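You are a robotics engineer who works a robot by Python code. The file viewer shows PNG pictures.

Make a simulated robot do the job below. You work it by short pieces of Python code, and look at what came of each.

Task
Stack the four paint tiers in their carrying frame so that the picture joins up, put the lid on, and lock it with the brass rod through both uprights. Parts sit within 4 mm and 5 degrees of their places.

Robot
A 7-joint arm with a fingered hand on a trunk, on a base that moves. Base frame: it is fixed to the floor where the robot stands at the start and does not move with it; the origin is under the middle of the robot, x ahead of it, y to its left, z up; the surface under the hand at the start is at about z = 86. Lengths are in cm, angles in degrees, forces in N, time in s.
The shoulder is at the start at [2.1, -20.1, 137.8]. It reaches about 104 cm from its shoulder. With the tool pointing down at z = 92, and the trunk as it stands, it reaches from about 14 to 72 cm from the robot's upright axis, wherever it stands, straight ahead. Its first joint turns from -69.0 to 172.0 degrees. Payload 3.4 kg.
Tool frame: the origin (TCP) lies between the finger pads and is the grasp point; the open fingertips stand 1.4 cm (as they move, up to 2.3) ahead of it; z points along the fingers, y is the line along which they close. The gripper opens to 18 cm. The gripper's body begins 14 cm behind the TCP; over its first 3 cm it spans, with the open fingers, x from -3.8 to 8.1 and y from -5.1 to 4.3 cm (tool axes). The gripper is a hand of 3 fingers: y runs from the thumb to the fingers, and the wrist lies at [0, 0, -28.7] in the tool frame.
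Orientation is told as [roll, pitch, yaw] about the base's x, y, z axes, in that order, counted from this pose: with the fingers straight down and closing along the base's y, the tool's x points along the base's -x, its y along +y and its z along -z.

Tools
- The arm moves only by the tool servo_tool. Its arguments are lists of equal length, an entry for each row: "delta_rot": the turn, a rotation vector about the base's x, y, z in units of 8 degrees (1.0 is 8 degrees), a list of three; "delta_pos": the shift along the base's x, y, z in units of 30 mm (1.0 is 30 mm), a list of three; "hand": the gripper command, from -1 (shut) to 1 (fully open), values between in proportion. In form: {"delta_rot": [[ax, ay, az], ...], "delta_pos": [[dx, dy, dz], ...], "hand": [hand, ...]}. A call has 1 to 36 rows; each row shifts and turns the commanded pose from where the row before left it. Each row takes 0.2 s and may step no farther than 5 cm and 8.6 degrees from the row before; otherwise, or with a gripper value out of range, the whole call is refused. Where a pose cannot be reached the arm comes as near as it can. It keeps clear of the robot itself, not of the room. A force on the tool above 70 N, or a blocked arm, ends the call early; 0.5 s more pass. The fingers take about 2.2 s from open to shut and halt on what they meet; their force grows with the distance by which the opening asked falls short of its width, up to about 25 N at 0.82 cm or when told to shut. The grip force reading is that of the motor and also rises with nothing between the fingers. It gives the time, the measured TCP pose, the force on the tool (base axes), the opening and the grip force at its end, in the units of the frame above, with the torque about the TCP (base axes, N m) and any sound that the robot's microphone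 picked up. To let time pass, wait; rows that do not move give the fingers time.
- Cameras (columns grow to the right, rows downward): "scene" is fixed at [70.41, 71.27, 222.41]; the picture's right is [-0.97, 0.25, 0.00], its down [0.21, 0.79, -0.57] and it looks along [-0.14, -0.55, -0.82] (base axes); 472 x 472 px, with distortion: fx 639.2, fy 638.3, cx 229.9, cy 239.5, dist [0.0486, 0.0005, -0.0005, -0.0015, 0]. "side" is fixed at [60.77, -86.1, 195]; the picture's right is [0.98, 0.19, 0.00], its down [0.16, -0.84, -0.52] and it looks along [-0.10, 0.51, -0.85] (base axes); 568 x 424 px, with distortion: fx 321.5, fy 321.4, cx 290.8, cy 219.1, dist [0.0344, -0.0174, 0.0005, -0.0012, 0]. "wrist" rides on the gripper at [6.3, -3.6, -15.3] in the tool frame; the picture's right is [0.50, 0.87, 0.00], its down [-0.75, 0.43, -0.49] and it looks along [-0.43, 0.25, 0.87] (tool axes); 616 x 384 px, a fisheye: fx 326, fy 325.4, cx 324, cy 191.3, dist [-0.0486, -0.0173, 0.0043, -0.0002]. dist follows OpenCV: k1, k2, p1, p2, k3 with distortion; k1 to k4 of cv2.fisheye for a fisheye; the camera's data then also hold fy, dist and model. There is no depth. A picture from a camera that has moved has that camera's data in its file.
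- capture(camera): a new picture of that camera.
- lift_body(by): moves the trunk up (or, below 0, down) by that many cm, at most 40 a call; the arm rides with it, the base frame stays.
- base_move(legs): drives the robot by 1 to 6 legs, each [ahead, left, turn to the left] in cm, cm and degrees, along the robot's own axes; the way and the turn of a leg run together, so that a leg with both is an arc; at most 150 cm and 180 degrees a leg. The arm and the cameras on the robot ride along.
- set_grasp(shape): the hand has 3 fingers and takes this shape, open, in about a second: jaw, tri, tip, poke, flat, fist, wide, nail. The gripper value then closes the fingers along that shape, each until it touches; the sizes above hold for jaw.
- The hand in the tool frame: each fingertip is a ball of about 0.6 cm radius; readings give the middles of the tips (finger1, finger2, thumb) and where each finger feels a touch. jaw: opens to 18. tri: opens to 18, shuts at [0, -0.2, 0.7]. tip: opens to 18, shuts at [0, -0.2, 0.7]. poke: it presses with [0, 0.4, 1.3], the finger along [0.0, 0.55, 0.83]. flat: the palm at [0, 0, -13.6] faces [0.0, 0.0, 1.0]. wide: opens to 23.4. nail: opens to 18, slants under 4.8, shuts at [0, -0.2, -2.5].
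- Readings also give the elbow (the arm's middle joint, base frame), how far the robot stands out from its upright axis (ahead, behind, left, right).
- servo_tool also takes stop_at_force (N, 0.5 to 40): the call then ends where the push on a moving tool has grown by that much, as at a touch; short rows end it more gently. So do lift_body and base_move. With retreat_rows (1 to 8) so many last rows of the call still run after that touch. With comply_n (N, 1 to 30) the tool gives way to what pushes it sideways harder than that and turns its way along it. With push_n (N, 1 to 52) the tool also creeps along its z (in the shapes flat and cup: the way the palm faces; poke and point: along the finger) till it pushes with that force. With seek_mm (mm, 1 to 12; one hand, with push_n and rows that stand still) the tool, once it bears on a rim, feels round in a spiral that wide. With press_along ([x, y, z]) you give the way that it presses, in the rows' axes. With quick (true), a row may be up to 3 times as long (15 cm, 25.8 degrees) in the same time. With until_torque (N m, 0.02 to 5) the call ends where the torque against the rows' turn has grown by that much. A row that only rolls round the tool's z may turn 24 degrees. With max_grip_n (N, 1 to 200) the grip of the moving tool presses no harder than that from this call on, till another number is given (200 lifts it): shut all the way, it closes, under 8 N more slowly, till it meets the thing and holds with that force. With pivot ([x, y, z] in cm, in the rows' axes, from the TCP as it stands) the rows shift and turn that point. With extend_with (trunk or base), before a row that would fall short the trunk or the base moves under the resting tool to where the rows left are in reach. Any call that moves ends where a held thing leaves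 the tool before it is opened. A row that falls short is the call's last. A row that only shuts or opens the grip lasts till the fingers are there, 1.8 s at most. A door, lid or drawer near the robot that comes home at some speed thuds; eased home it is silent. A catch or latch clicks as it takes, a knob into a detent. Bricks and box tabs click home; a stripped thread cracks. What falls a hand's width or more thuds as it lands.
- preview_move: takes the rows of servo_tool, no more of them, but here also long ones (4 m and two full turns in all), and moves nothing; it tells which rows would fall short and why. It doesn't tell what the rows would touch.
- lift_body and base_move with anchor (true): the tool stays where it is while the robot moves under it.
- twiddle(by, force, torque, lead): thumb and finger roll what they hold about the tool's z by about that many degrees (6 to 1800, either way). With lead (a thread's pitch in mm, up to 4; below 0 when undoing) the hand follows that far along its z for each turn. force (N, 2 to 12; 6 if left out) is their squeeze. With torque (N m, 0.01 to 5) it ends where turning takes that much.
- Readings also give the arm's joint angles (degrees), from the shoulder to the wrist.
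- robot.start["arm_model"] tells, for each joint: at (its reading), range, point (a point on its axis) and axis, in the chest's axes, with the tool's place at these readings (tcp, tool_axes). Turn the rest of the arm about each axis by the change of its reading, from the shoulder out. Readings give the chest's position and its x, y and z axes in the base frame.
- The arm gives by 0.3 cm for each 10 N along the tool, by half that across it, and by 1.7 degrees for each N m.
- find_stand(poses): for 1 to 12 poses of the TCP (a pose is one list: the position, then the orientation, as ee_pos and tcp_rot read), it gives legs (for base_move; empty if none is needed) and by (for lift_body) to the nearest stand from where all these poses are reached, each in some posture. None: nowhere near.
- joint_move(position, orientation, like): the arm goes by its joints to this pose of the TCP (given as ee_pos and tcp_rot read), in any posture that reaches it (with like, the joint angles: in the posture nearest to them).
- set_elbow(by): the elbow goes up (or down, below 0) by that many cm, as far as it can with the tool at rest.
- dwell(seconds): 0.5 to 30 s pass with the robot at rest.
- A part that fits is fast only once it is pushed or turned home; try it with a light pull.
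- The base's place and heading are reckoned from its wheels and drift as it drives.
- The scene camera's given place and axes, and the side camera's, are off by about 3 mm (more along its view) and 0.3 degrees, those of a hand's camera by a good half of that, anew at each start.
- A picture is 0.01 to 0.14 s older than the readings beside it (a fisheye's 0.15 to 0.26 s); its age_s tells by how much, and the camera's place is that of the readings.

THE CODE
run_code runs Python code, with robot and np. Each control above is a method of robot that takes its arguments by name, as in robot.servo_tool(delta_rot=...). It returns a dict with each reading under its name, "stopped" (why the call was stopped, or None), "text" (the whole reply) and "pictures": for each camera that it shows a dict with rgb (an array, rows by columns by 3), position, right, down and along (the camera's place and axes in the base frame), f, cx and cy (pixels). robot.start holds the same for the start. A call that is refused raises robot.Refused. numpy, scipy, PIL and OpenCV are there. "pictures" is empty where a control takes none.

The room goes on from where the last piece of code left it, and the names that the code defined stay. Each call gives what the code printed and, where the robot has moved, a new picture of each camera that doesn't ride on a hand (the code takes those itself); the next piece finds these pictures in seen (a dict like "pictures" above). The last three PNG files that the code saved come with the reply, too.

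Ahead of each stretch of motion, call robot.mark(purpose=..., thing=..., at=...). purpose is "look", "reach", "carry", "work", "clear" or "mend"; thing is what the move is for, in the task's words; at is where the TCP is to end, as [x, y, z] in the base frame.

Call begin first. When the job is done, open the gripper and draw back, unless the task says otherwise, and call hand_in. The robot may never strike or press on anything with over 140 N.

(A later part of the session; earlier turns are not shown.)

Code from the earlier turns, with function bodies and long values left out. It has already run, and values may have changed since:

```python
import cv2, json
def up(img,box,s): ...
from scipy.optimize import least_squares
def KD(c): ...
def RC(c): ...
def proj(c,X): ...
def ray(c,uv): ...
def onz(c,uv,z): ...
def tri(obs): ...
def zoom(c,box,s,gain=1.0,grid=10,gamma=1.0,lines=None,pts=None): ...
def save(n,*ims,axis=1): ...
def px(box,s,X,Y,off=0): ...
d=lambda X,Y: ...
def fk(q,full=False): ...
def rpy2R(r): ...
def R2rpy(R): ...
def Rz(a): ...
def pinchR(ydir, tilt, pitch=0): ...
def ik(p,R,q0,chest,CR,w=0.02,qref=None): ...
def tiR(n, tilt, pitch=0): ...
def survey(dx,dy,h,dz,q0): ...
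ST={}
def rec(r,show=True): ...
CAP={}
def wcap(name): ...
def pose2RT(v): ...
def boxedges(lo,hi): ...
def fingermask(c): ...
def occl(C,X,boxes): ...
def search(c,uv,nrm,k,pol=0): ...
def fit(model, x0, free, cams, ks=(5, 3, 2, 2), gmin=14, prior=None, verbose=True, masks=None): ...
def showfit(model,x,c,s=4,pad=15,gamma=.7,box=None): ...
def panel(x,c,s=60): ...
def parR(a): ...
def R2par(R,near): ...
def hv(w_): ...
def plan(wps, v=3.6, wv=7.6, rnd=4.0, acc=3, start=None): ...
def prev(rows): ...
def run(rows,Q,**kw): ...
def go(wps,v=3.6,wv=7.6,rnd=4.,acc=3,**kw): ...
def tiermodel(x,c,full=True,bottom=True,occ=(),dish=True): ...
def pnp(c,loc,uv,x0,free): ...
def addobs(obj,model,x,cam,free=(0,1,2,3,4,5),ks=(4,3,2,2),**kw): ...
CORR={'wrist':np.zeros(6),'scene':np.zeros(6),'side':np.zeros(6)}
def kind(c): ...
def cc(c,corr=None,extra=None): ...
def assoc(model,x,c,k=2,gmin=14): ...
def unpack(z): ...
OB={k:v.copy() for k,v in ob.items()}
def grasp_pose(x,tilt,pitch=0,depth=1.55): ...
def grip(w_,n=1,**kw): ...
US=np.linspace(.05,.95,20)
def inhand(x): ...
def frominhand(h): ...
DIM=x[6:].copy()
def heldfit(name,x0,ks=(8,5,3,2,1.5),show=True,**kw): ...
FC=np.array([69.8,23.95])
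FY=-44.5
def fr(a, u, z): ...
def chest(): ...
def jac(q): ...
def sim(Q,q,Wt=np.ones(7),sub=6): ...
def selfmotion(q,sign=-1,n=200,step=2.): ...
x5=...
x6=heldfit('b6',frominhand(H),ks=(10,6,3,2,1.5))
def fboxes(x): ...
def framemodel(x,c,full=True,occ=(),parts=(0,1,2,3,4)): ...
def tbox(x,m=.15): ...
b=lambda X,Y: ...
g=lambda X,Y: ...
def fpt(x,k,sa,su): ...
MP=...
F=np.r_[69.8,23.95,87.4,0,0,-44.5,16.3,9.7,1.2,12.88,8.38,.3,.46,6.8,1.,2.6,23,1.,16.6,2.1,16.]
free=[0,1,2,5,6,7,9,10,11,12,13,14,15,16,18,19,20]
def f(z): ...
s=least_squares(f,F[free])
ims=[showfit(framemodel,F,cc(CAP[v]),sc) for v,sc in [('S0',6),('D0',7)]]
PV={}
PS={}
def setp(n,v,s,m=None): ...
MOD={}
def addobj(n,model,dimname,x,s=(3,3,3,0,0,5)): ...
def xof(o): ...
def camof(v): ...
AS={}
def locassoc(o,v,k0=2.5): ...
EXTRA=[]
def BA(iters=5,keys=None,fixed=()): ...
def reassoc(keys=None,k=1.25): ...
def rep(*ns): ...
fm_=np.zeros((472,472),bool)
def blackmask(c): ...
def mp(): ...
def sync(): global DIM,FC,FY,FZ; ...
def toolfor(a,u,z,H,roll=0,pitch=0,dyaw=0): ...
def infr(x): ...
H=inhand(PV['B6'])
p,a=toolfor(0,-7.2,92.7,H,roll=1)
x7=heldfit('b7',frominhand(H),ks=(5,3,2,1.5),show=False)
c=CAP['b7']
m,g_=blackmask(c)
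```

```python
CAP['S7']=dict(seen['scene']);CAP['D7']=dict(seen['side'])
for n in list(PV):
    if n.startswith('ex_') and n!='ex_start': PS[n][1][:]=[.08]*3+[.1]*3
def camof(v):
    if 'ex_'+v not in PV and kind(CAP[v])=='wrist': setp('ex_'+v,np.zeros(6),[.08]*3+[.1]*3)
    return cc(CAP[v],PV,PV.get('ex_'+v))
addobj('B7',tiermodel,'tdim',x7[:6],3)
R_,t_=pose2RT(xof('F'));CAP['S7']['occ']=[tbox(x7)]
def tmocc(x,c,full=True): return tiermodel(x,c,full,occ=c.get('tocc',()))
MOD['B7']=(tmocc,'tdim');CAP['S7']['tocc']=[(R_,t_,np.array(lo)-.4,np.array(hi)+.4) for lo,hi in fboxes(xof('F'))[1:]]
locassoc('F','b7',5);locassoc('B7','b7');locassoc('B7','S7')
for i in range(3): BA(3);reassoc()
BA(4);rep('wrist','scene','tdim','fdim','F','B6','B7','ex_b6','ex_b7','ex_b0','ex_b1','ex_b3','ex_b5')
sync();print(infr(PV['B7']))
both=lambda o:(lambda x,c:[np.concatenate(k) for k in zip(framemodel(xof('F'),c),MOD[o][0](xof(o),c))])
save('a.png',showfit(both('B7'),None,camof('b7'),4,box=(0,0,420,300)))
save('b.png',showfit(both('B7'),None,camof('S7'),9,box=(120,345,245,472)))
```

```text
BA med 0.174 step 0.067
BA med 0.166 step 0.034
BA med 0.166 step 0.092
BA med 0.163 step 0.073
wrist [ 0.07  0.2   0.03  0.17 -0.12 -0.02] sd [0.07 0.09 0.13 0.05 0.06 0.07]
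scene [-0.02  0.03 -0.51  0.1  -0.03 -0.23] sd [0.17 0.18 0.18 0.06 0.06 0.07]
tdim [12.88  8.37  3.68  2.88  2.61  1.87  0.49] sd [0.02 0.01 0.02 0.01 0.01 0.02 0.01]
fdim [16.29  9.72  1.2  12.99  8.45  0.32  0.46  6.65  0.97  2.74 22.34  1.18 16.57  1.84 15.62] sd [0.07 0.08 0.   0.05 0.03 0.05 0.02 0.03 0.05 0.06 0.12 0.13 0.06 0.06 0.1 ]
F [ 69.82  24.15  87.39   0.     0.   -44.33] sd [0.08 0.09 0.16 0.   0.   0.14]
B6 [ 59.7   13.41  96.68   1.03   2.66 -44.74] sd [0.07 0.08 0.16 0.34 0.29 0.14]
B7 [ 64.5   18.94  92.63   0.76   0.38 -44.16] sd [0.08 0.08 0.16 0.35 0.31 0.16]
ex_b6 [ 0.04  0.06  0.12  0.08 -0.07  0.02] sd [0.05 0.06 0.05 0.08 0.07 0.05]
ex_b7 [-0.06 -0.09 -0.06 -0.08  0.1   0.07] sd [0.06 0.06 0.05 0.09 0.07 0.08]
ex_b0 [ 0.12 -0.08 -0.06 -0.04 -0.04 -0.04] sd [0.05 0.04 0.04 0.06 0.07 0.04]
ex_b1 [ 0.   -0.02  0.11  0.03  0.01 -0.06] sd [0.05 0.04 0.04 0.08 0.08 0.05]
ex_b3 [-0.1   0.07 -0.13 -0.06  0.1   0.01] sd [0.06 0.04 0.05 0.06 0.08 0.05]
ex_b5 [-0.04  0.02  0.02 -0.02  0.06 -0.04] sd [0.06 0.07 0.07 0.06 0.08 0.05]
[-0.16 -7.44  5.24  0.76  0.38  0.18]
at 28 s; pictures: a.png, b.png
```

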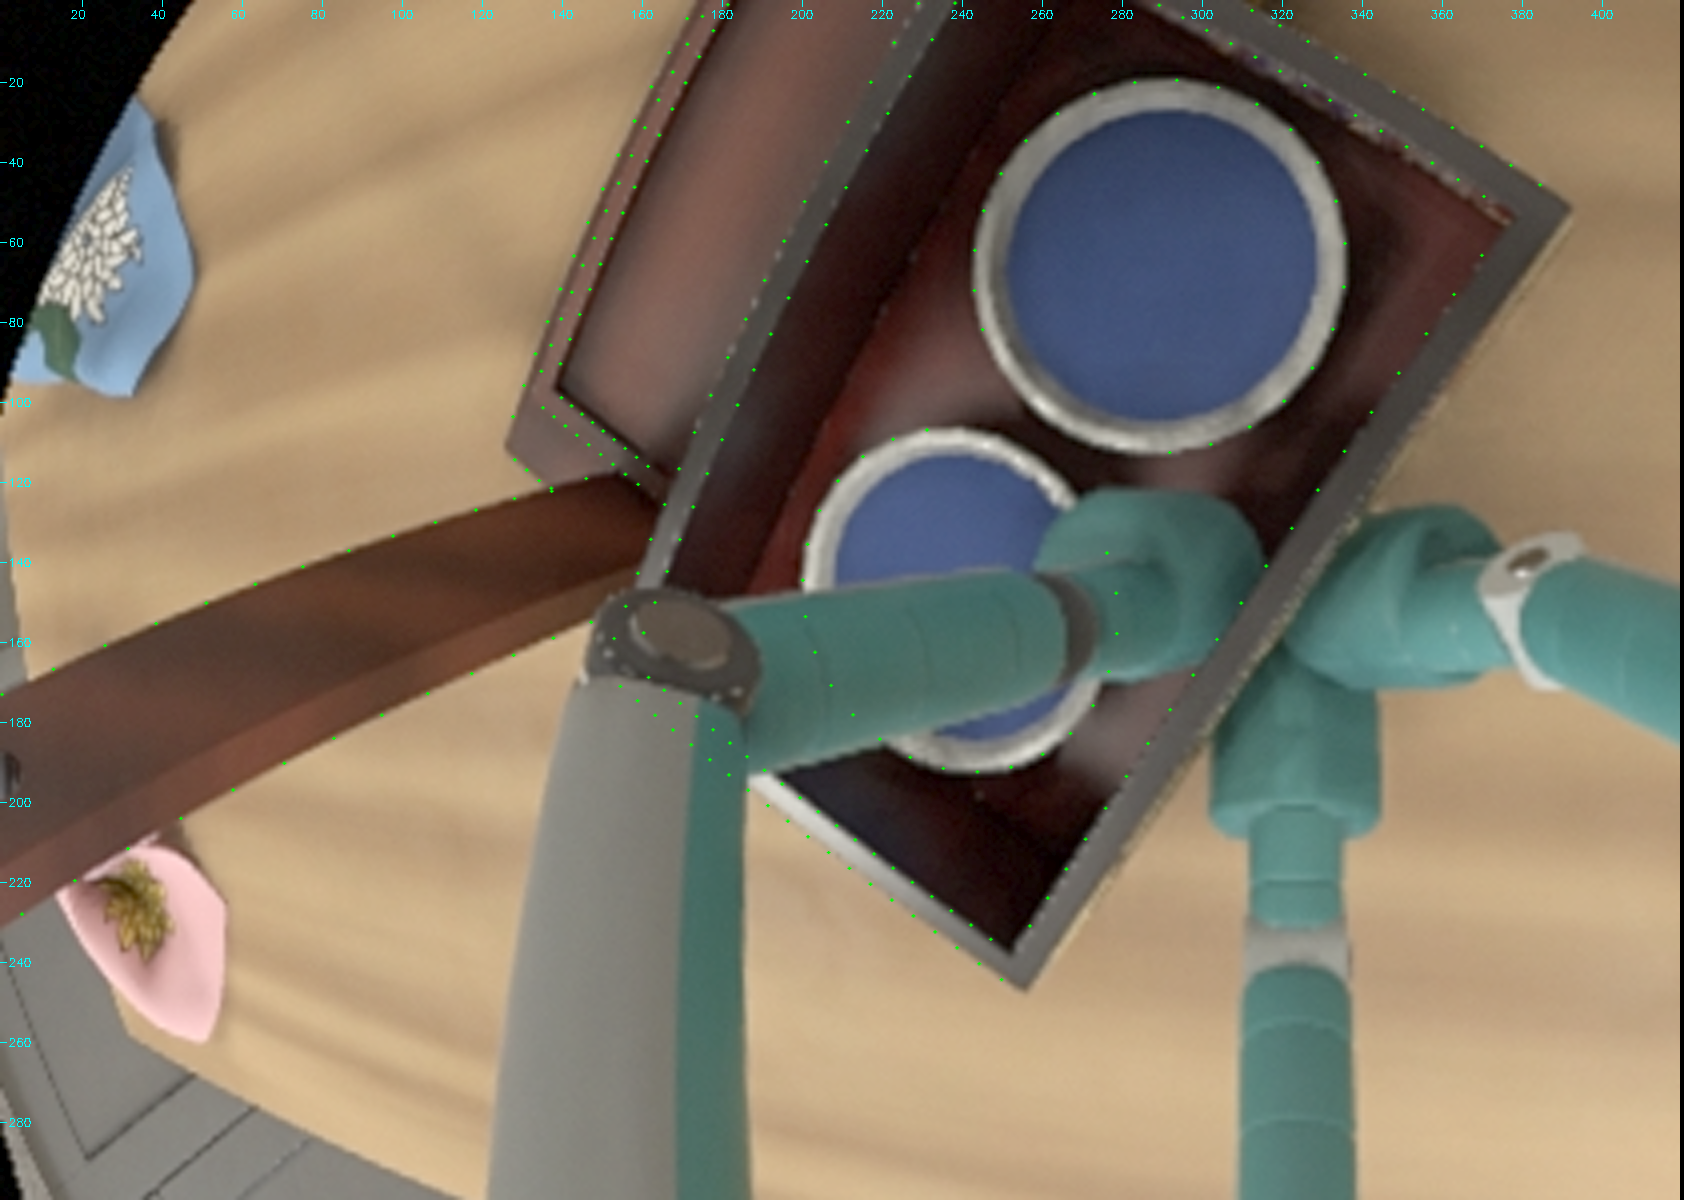

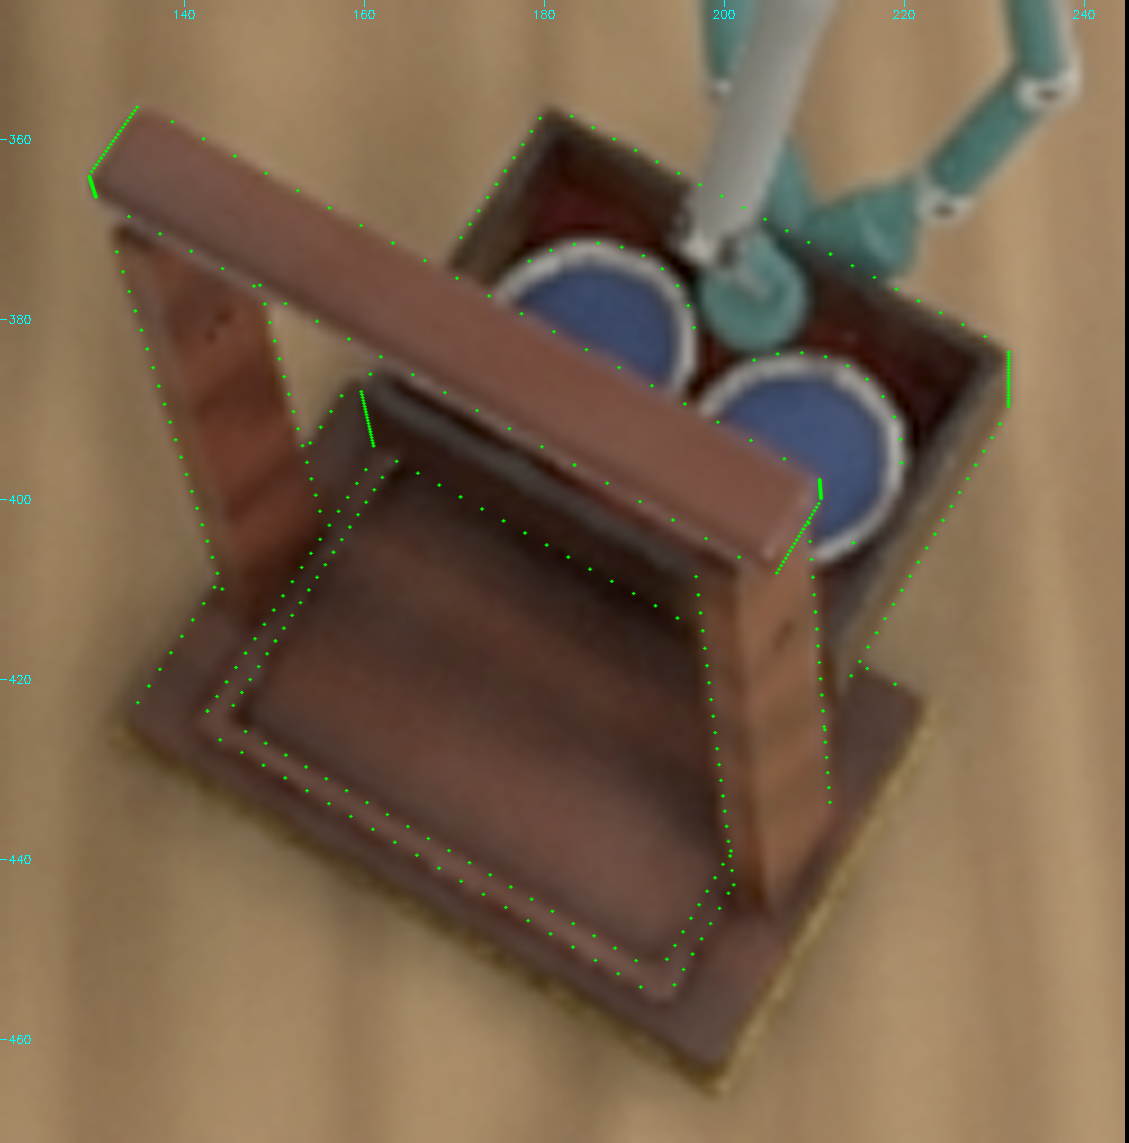

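```python
def shift(da,du,dz): return ST['p']+np.r_[Rz(FY)[:2,:2]@np.array([da,du]),dz]
H=inhand(PV['B7'])
r=go([(shift(.16,1.2,-.1),None,None),(shift(.16,7.44,-.45),None,None)],v=.5,acc=1,rnd=.5,stop_at_force=4)
def relfit(name,o,H,others=('F',),k0=4,show=True,model=None,dim='tdim'):
    # fit held object and the frame/stack in one wrist picture; the hand's reading error is free
    c=wcap(name);m,g_=blackmask(c);c['xm']=m|g_
    x=fit(model or tiermodel,np.r_[frominhand(H),PV[dim]],range(6),[cc(c)],ks=(5,3,2,1.5),verbose=False)
    addobj(o,model or tiermodel,dim,x[:6],3);c['occ']=[tbox(x)] if dim=='tdim' else []
    AS[o,name]=assoc(MOD[o][0],xof(o),camof(name),1.25)
    for k in others: locassoc(k,name,k0)
    keys=[(o,name)]+[(k,name) for k in others if (k,name) in AS];sv=EXTRA[:];EXTRA[:]=[]
    for i in range(3): BA(3,keys=keys,fixed=['wrist','tdim','fdim',dim]+list(others));reassoc(keys)
    EXTRA[:]=sv
    print('n',[len(AS[k][0]) for k in keys],'ex',PV['ex_'+name],ST['sd']['ex_'+name]);print('REL',infr(PV[o]))
    if show: save('a.png',showfit(lambda x,c:[np.concatenate(k) for k in zip(*[MOD[j][0](xof(j),c) for j in (o,)+tuple(others)])],None,camof(name),3.4,box=(0,0,500,384)))
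    return inhand(PV[o])
H=relfit('b8','B8',H)
```

```text
t 32.0 stop None p [66.72, 21.32, 90.99] rpy [-15.2, 2.2, 138.0] F [0.0, 0.2, -1.4] T [-0.06, 0.05, 0.0] w 0.67 g 8.1
  tips [[0.43, 0.27, 0.65], [-0.47, 0.28, 0.64], [0.0, -1.23, 0.68]] q [80.0, -0.9, -79.8, 61.1, -110.9, 78.9, 12.7] elbow [46.22, -16.43, 118.69]
   {'touch': [None, None, [0.01, -0.85, 0.58]], "joints allow a turn about the tool's z of": [180.0, -180.0]}
  err [ 0.01  0.04 -0.02] [ 0.  -0.1  0.1]
BA med 0.157 step 0.031
BA med 0.154 step 0.016
BA med 0.15 step 0.004
n [94, 33] ex [-0.06  0.12 -0.02  0.07 -0.05  0.18] [0.02 0.03 0.07 0.08 0.06 0.06]
REL [-0.1   0.2   4.74  1.14  0.87  0.76]
at 32 s; pictures: scene, side, a.png
```

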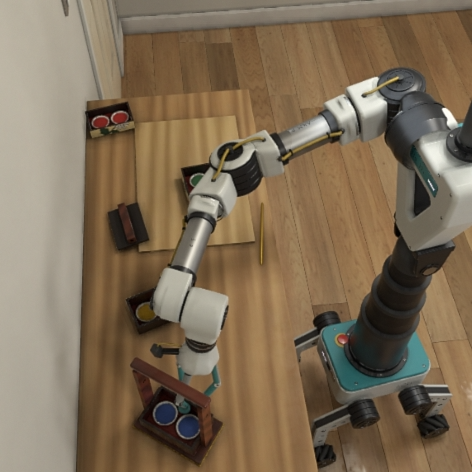

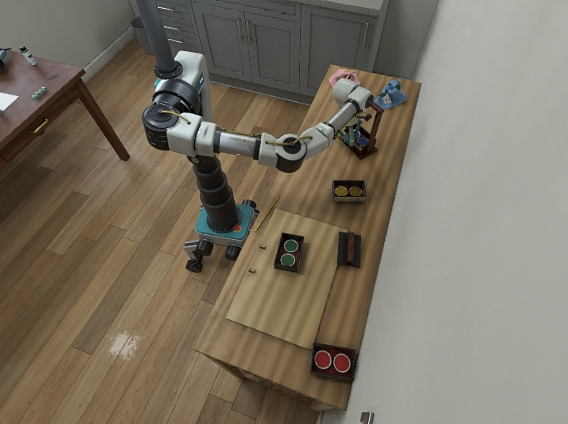

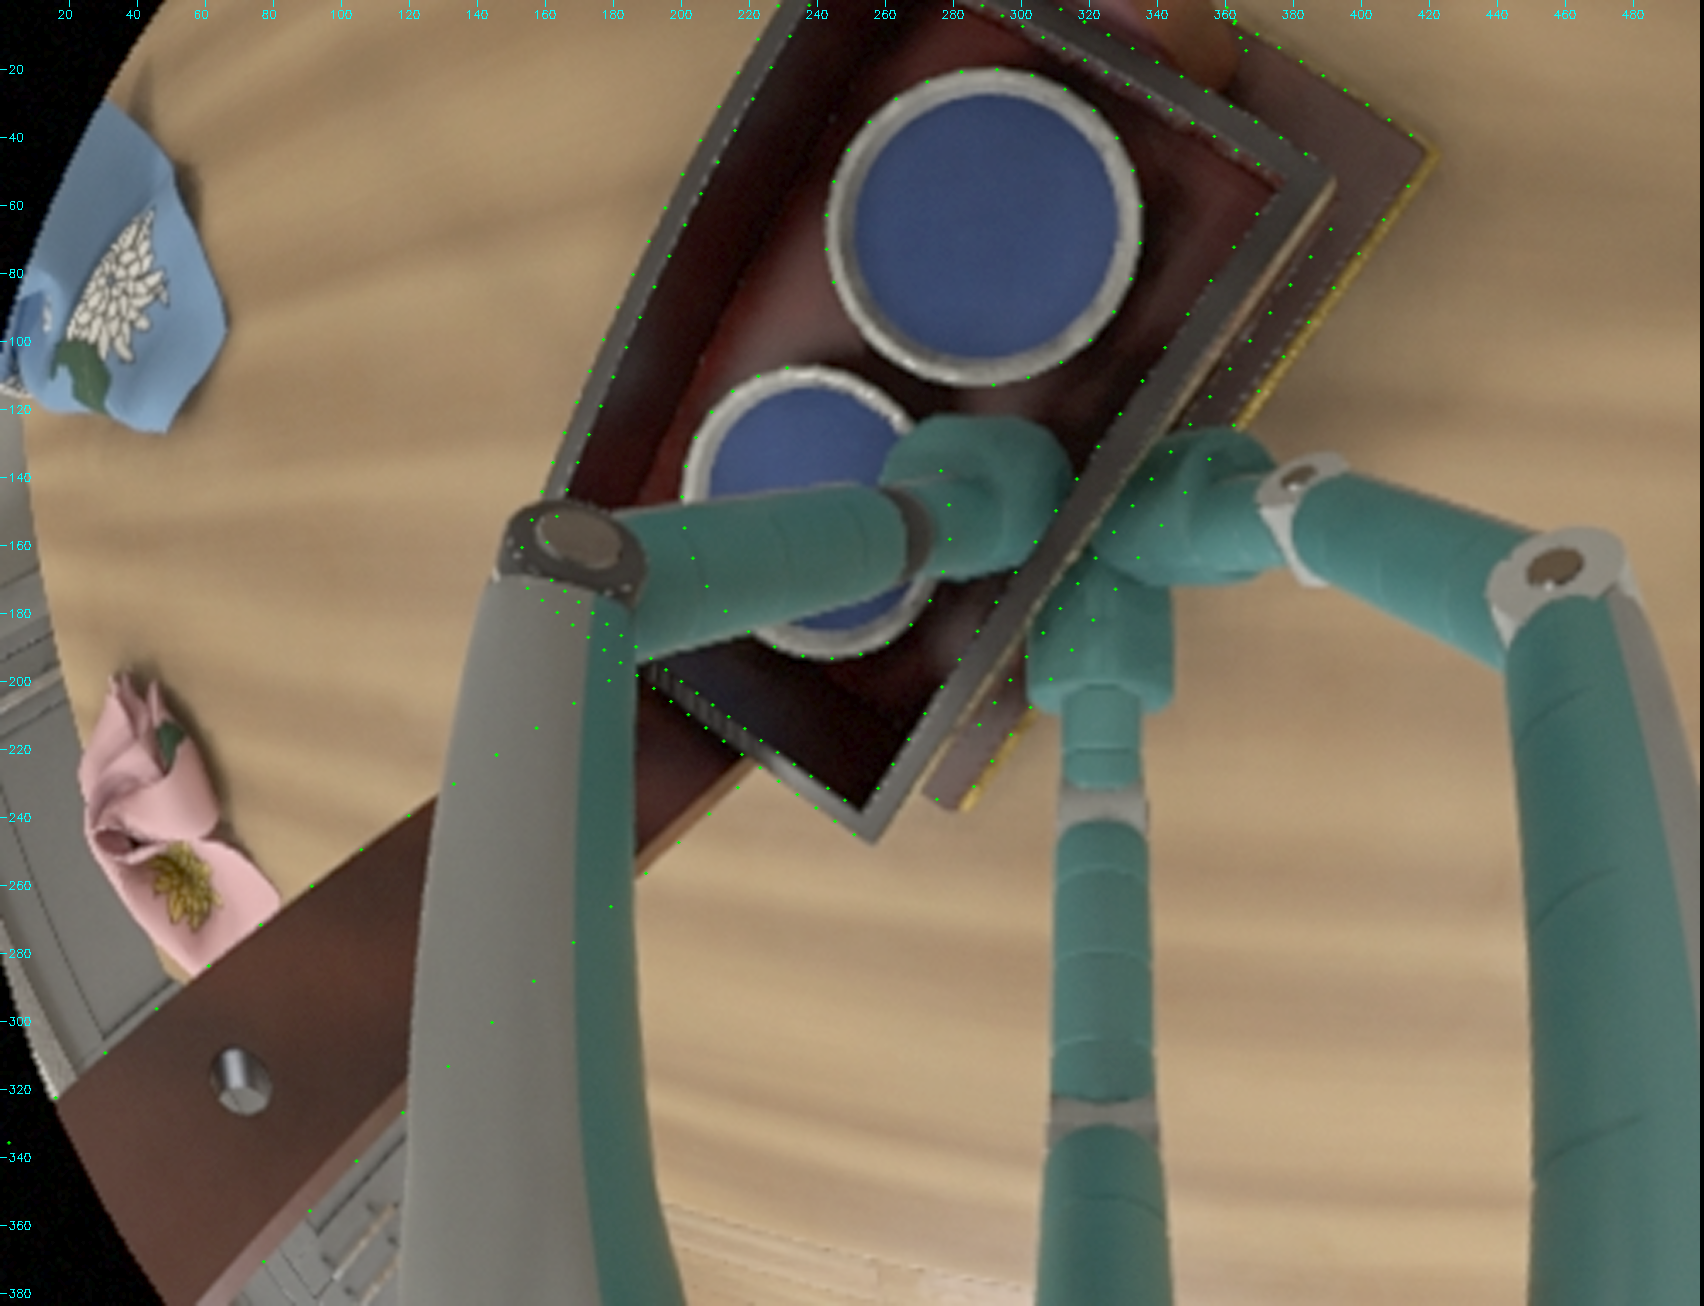

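```python
CAP['S8']=dict(seen['scene']);CAP['S8']['occ']=[tbox(xof('B8'))];CAP['S8']['tocc']=CAP['S7']['tocc'];MOD['B8']=(tmocc,'tdim')
locassoc('B8','S8')
AS['F','b8']=assoc(framemodel,xof('F'),camof('b8'),3)
for i in range(3): BA(3);reassoc(k=1.5)
BA(4);rep('wrist','tdim','fdim','F','B8','ex_b6','ex_b7','ex_b8');sync();print(infr(PV['B8']))
c=camof('b8')
save('a.png',showfit(both('B8'),None,c,8,box=(300,0,440,140)),showfit(both('B8'),None,c,8,box=(230,180,320,260)))
save('b.png',showfit(both('B8'),None,camof('S8'),9,box=(120,345,245,472)))
```

```text
BA med 0.162 step 0.073
BA med 0.164 step 0.024
BA med 0.163 step 0.008
BA med 0.163 step 0.002
wrist [ 0.07  0.22 -0.01  0.16 -0.11 -0.04] sd [0.06 0.09 0.13 0.04 0.06 0.07]
tdim [12.88  8.37  3.68  2.89  2.6   1.86  0.48] sd [0.02 0.01 0.02 0.01 0.01 0.02 0.01]
fdim [16.44  9.84  1.2  13.01  8.44  0.4   0.45  6.68  0.95  2.76 22.37  1.13 16.56  1.87 15.68] sd [0.05 0.05 0.   0.05 0.03 0.03 0.02 0.02 0.03 0.03 0.11 0.13 0.06 0.06 0.1 ]
F [ 69.83  24.12  87.39   0.     0.   -44.48] sd [0.08 0.08 0.16 0.   0.   0.11]
B8 [ 69.91  24.25  92.21   0.67   0.39 -43.92] sd [0.08 0.08 0.16 0.34 0.29 0.16]
ex_b6 [ 0.05  0.07  0.14  0.09 -0.04 -0.  ] sd [0.04 0.05 0.05 0.08 0.07 0.05]
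ex_b7 [-0.05 -0.09 -0.05 -0.06  0.11  0.02] sd [0.05 0.05 0.05 0.09 0.07 0.08]
ex_b8 [-0.02  0.01  0.01  0.02 -0.02  0.05] sd [0.05 0.05 0.05 0.09 0.07 0.08]
[-0.03  0.15  4.83  0.67  0.39  0.56]
at 32 s; pictures: a.png, b.png
```

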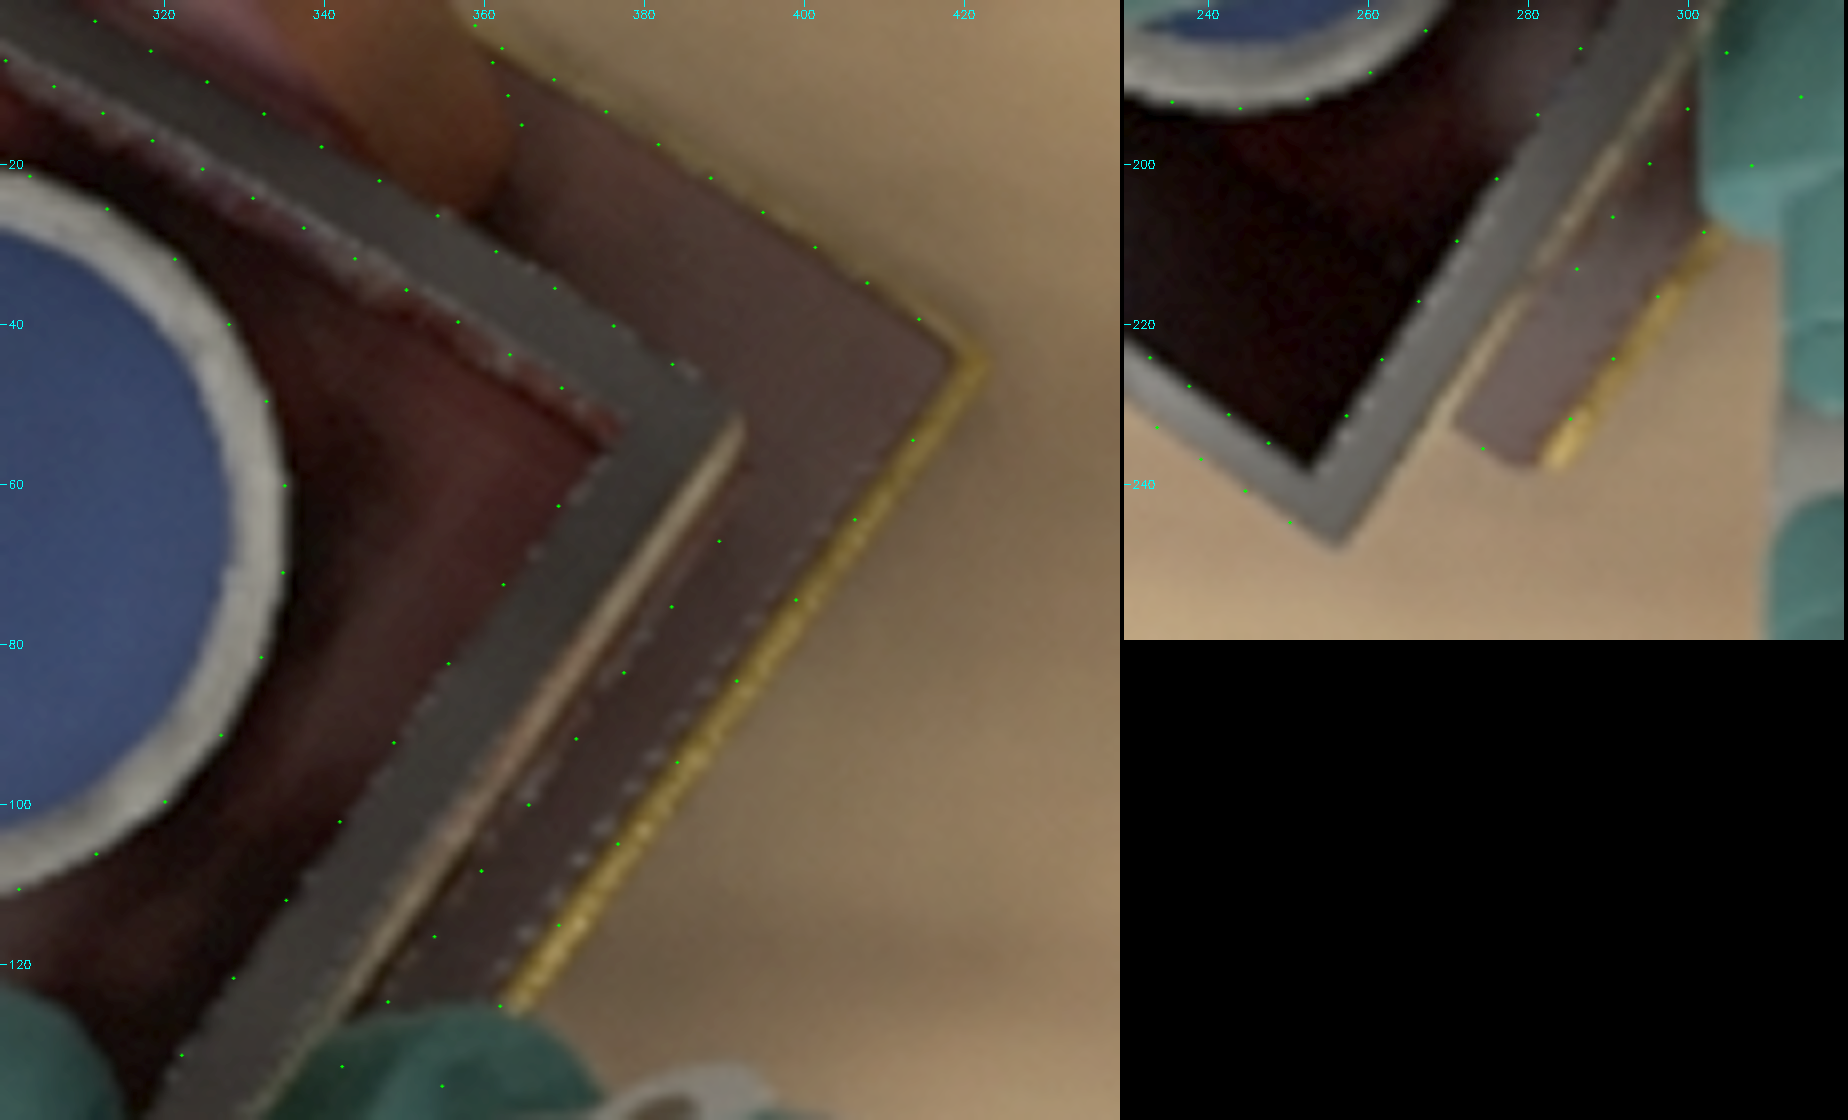

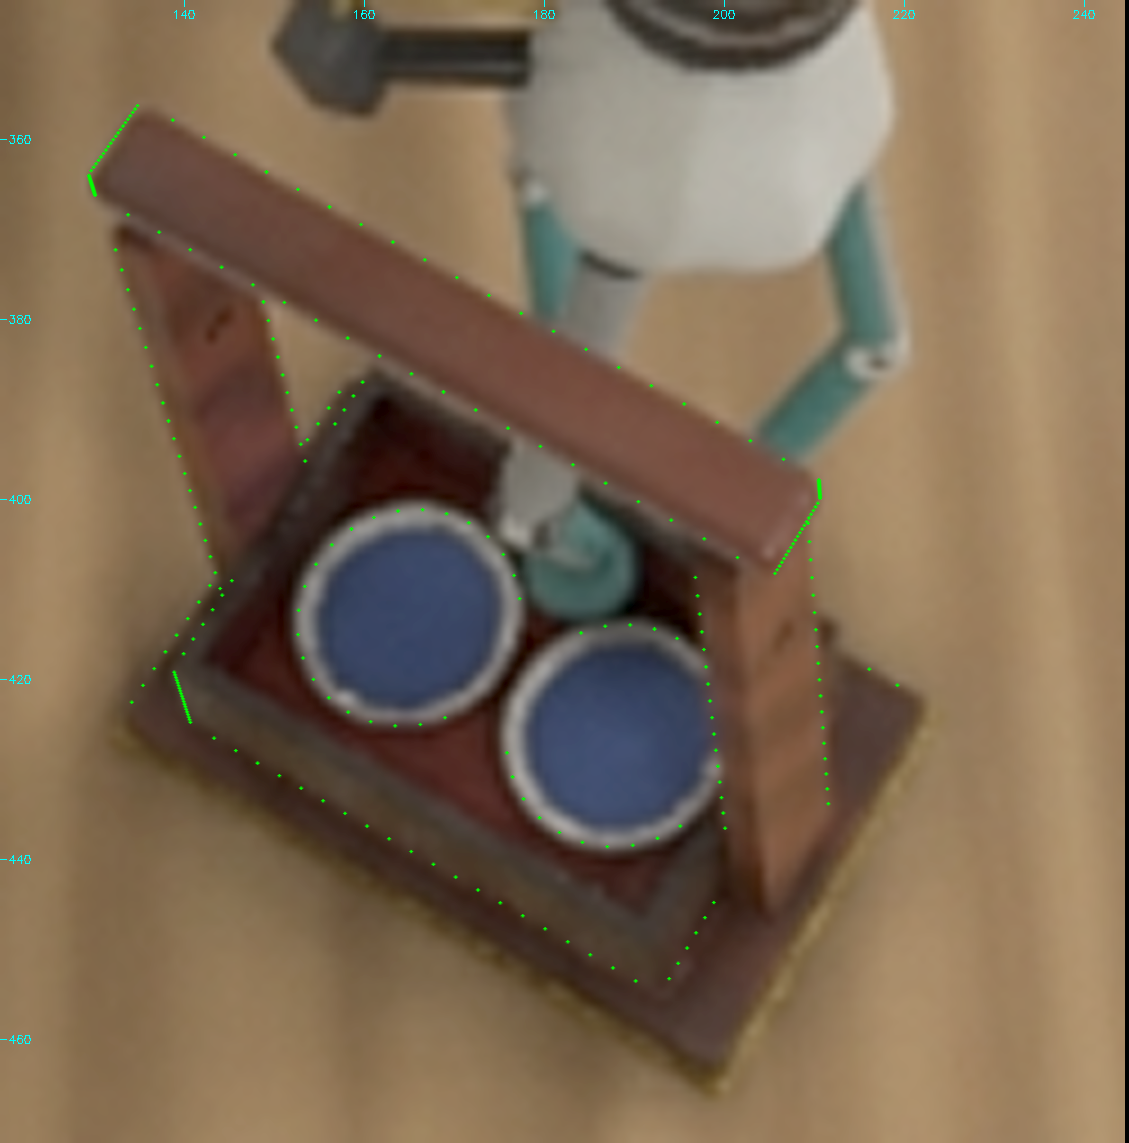

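```python
H=inhand(PV['B8'])
p1,a1=toolfor(0,0,FZ+4.5,H,roll=.3);p2=p1-[0,0,1.2];print(ST['p'],p1,a1)
r=go([(p1,a1,None),(p2,a1,None)],v=.18,acc=0,rnd=.05,stop_at_force=2.5)
H=relfit('b9','B9',H,k0=2.5)
```

```text
[66.72 21.32 90.99] [66.61 21.21 90.69] [227.46 -14.82   2.58]
t 34.4 stop stopped in row 9: the force on the tool changed by as much as was asked; the commanded pose now lies on the row's line, as far along as the tool got p [66.57, 21.04, 89.84] rpy [-14.7, 2.7, 137.6] F [0.4, -0.8, 0.9] T [-0.01, 0.03, -0.01] w 0.68 g 7.7
  tips [[0.28, 0.26, 0.62], [-0.47, 0.28, 0.64], [0.0, -1.23, 0.68]] q [79.4, -1.3, -80.6, 60.7, -111.7, 78.5, 13.4] elbow [46.15, -16.31, 117.98]
   {'touch': [None, None, [-0.07, -0.78, 0.58]], "joints allow a turn about the tool's z of": [180.0, -180.0], 'stopped in row 9': "the force on the tool changed by as much as was asked; the commanded pose now lies on the row's line, as far along as the tool got"}
  err [-0.04 -0.17  0.35] [0.14 0.12 0.12]
BA med 0.119 step 0.016
BA med 0.115 step 0.009
BA med 0.11 step 0.002
n [91, 32] ex [ 0.03  0.1  -0.01 -0.   -0.03 -0.01] [0.02 0.03 0.04 0.08 0.05 0.05]
REL [0.   0.03 3.68 0.72 0.68 0.35]
at 34 s; pictures: scene, side, a.png
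```

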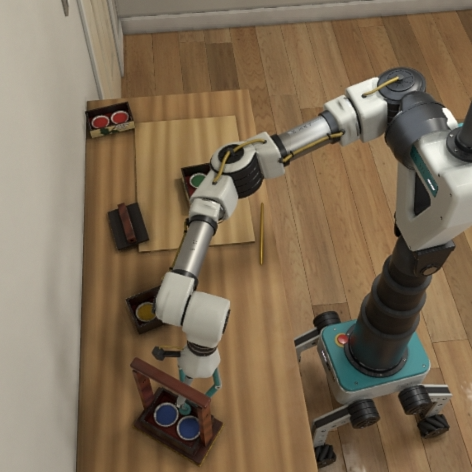

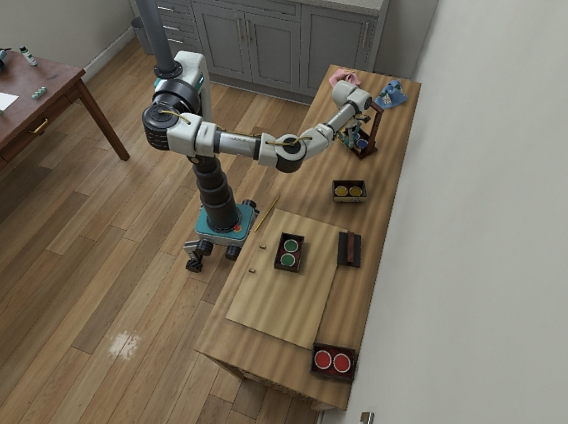

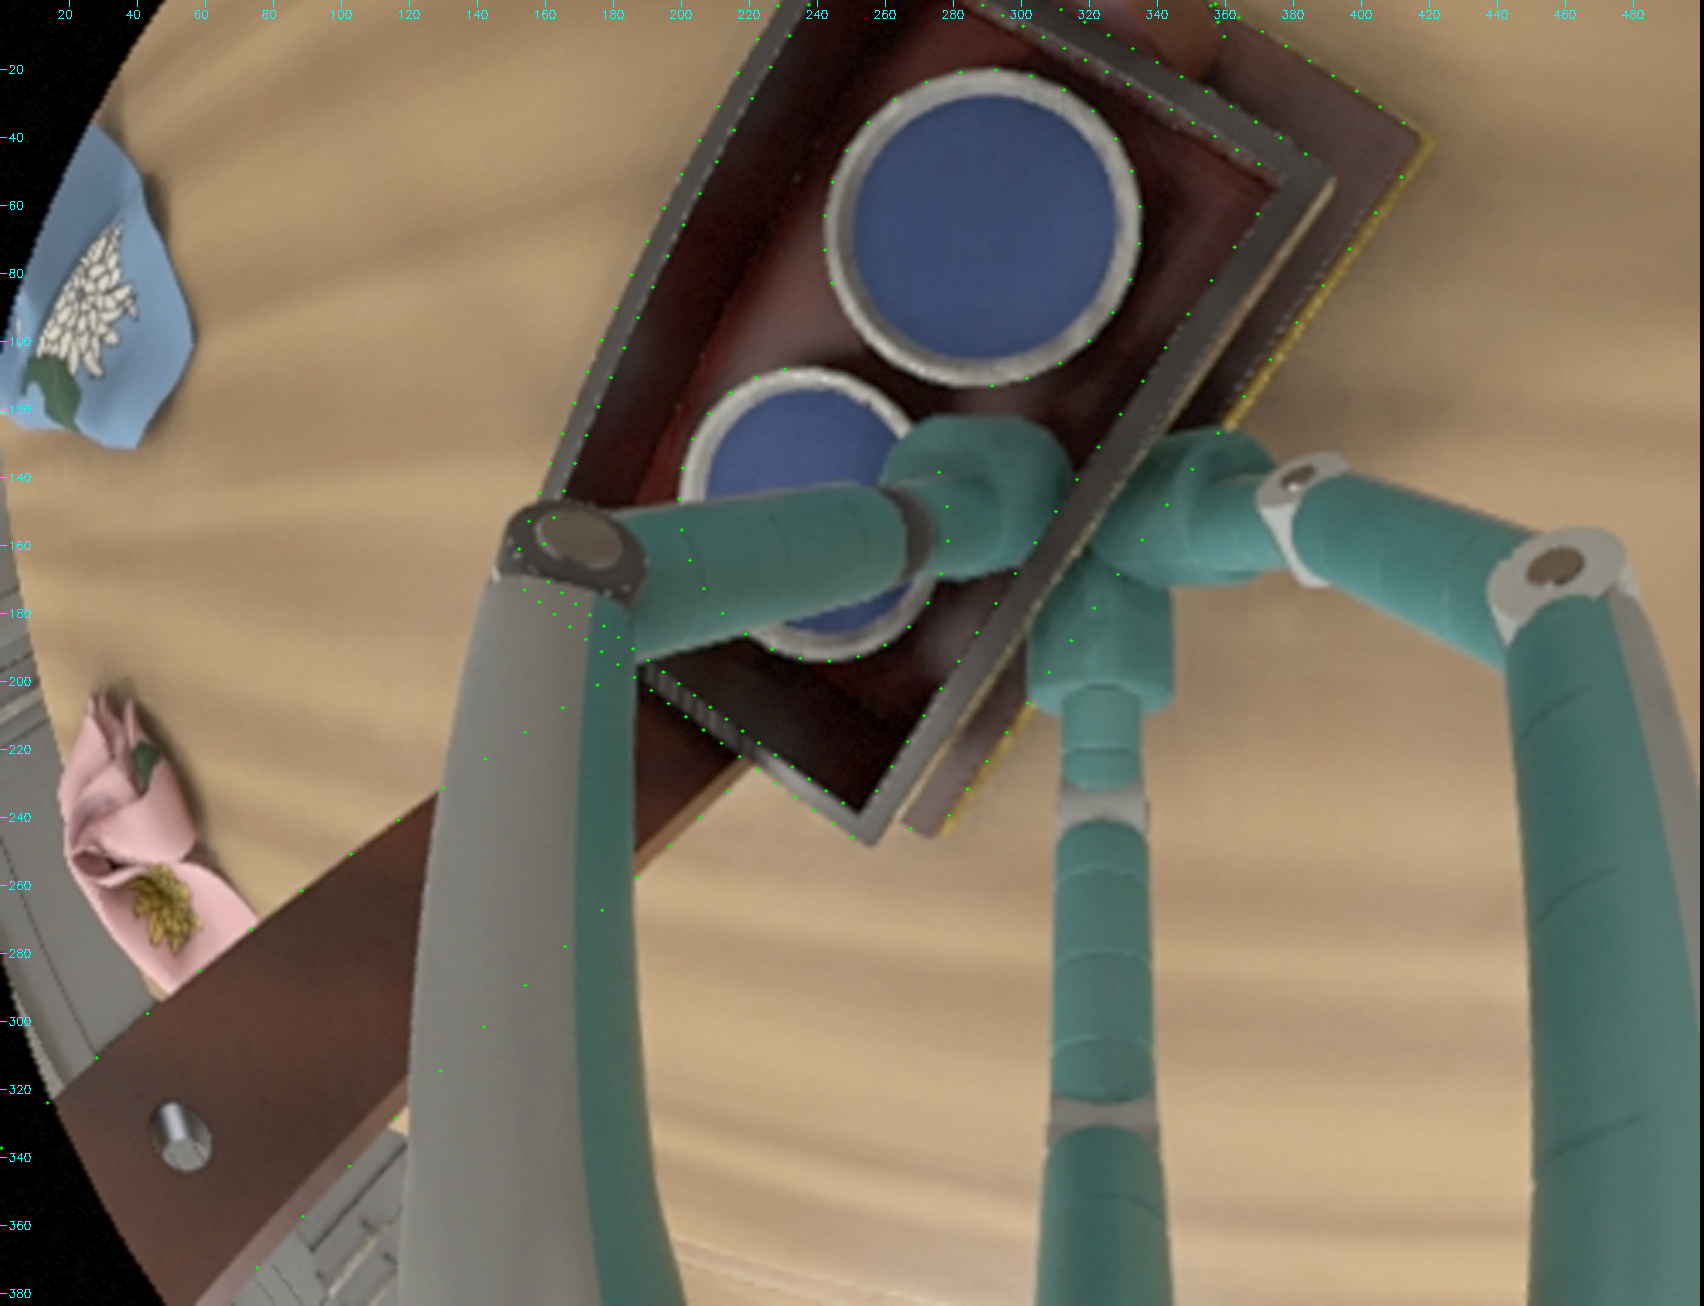

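```python
robot.mark(purpose='clear',thing='blue paint tier',at=list(map(float,fr(0,-12,96))))
r=grip(3.4)
H=relfit('b10','T1',H,k0=2.5)
CAP['S10']=dict(robot.capture(camera='scene')['pictures']['scene'])
# plan the reach to green
xg=xof('G');pg,Rg=grasp_pose(xg,15,depth=1.6);ag=R2par(Rg,360);print(pg,ag)
pre=pg-5.5*Rg[:,2]
W_=[(shift(0,-1,3.8),None,None),(shift(0,-11,7),(232,-15,0),4.2),((53,-14,102),(315,-15,0),None),(pre+[0,3,2.5],ag-[6,0,0],None),(pre,ag,None)]
rows,Q=plan(W_,rnd=[1.5,6,10,2],v=3.8,acc=3);prev(rows);print(sim(Q,ST['q'])[::3].round().astype(int))
```

```text
t 35.9 stop None p [66.59, 21.08, 89.85] rpy [-14.9, 2.8, 137.5] F [-0.4, -0.2, -0.2] T [-0.01, 0.02, 0.0] w 3.45 g 0.1
  tips [[2.0, 1.25, 0.76], [-2.02, 1.14, 0.74], [0.01, -2.34, 0.7]] q [79.4, -1.3, -80.6, 60.8, -111.7, 78.4, 13.5] elbow [46.15, -16.31, 117.98]
   {'mean force': [-0.16, -0.21, 0.13], "joints allow a turn about the tool's z of": [180.0, -180.0]}
BA med 0.135 step 0.015
BA med 0.136 step 0.006
BA med 0.139 step 0.0
n [98, 33] ex [ 0.04  0.1  -0.   -0.   -0.03 -0.03] [0.02 0.03 0.04 0.08 0.05 0.06]
REL [-0.    0.05  3.69  0.62  0.41  0.18]
[ 54.81 -36.79  90.33] [359.33 -15.     0.  ]
24 rows: every row is in reach
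fingertips at the last pose, as now bent (base frame): [[57.3, -34.8, 94.7], [57.2, -38.8, 94.7], [53.9, -36.8, 95.6]]
[[  79   -1  -81   61 -112   78   14]
 [  82    3  -79   70 -109   82   16]
 [  81   19  -76   90 -102   85    9]
 [  80   30  -74   96  -94   87  -19]
 [  80   39  -72   97  -87   91  -48]
 [  80   46  -71   95  -82   98  -77]
 [  80   52  -71   90  -83  104 -110]
 [  80   57  -73   81  -89  108 -145]
 [  79   59  -75   78  -92  107 -160]]
at 36 s; pictures: scene, side, a.png
```

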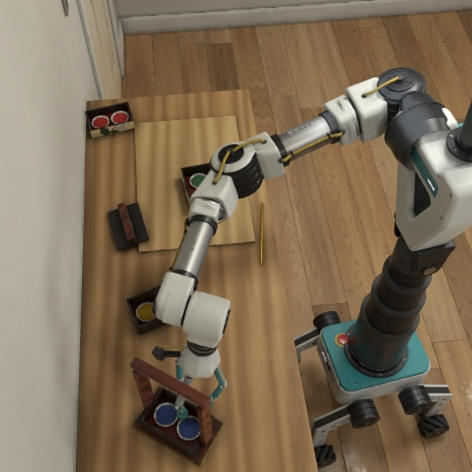

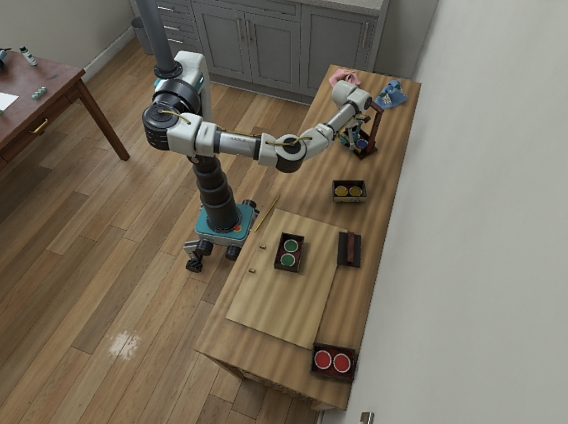

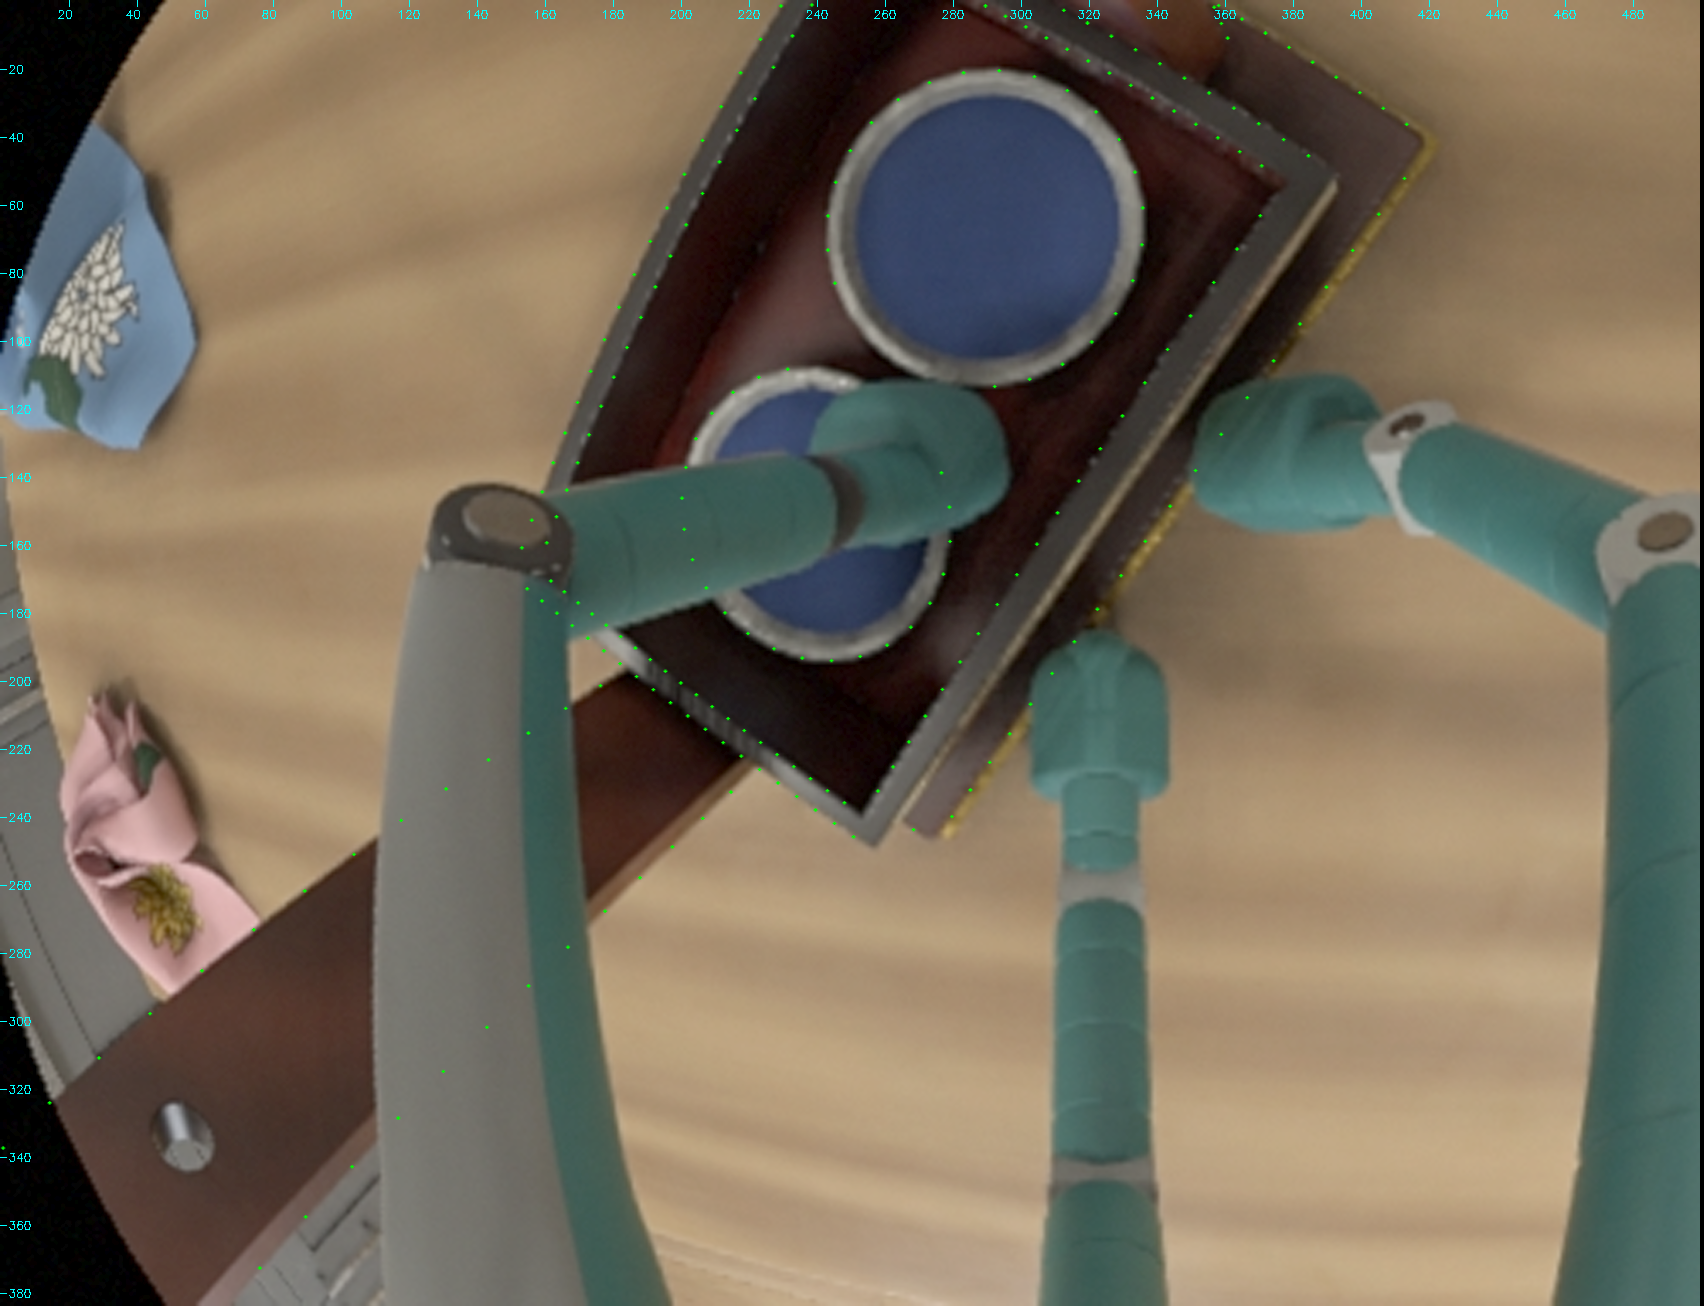

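```python
W_[0]=(shift(0,-.6,4.2),None,None)
rows,Q=plan(W_,rnd=[1.5,6,10,2],v=3.8,acc=3)
robot.mark(purpose='reach',thing='green paint tier (second of the picture)',at=list(map(float,pg)))
r=run(rows,Q)
c=wcap('g0');c['xm']=blackmask(c)[0]
xg0=fit(tiermodel,xof('G'),[0,1,2,5],[cc(c)],ks=(4,3,2,1.5));print(xof('G')[:6])
save('a.png',showfit(tiermodel,xg0,cc(c),2.6,box=(0,0,616,384)))
```

```text
t 41.3 stop None p [56.29, -36.55, 95.55] rpy [-14.8, -0.1, -90.6] F [1.3, -0.1, 0.2] T [-0.01, 0.0, 0.0] w 4.13 g 0.0
  tips [[2.29, 1.5, 0.69], [-2.22, 1.28, 0.77], [0.02, -2.69, 0.66]] q [78.5, 58.2, -73.4, 79.0, -93.0, 107.5, -158.8] elbow [30.93, -51.21, 121.23]
   {"joints allow a turn about the tool's z of": [330.0, -10.0]}
  err [ 0.05  0.26 -0.1 ] [ 0.07  0.2  -0.1 ]
fit [ 50.69 -36.79  91.43   0.     0.    89.47  12.88   8.37   3.68   2.89   2.6    1.86   0.48] n 140 med 0.36
[ 50.42 -36.74  91.33   0.     0.    89.33]
at 41 s; pictures: scene, side, a.png
```

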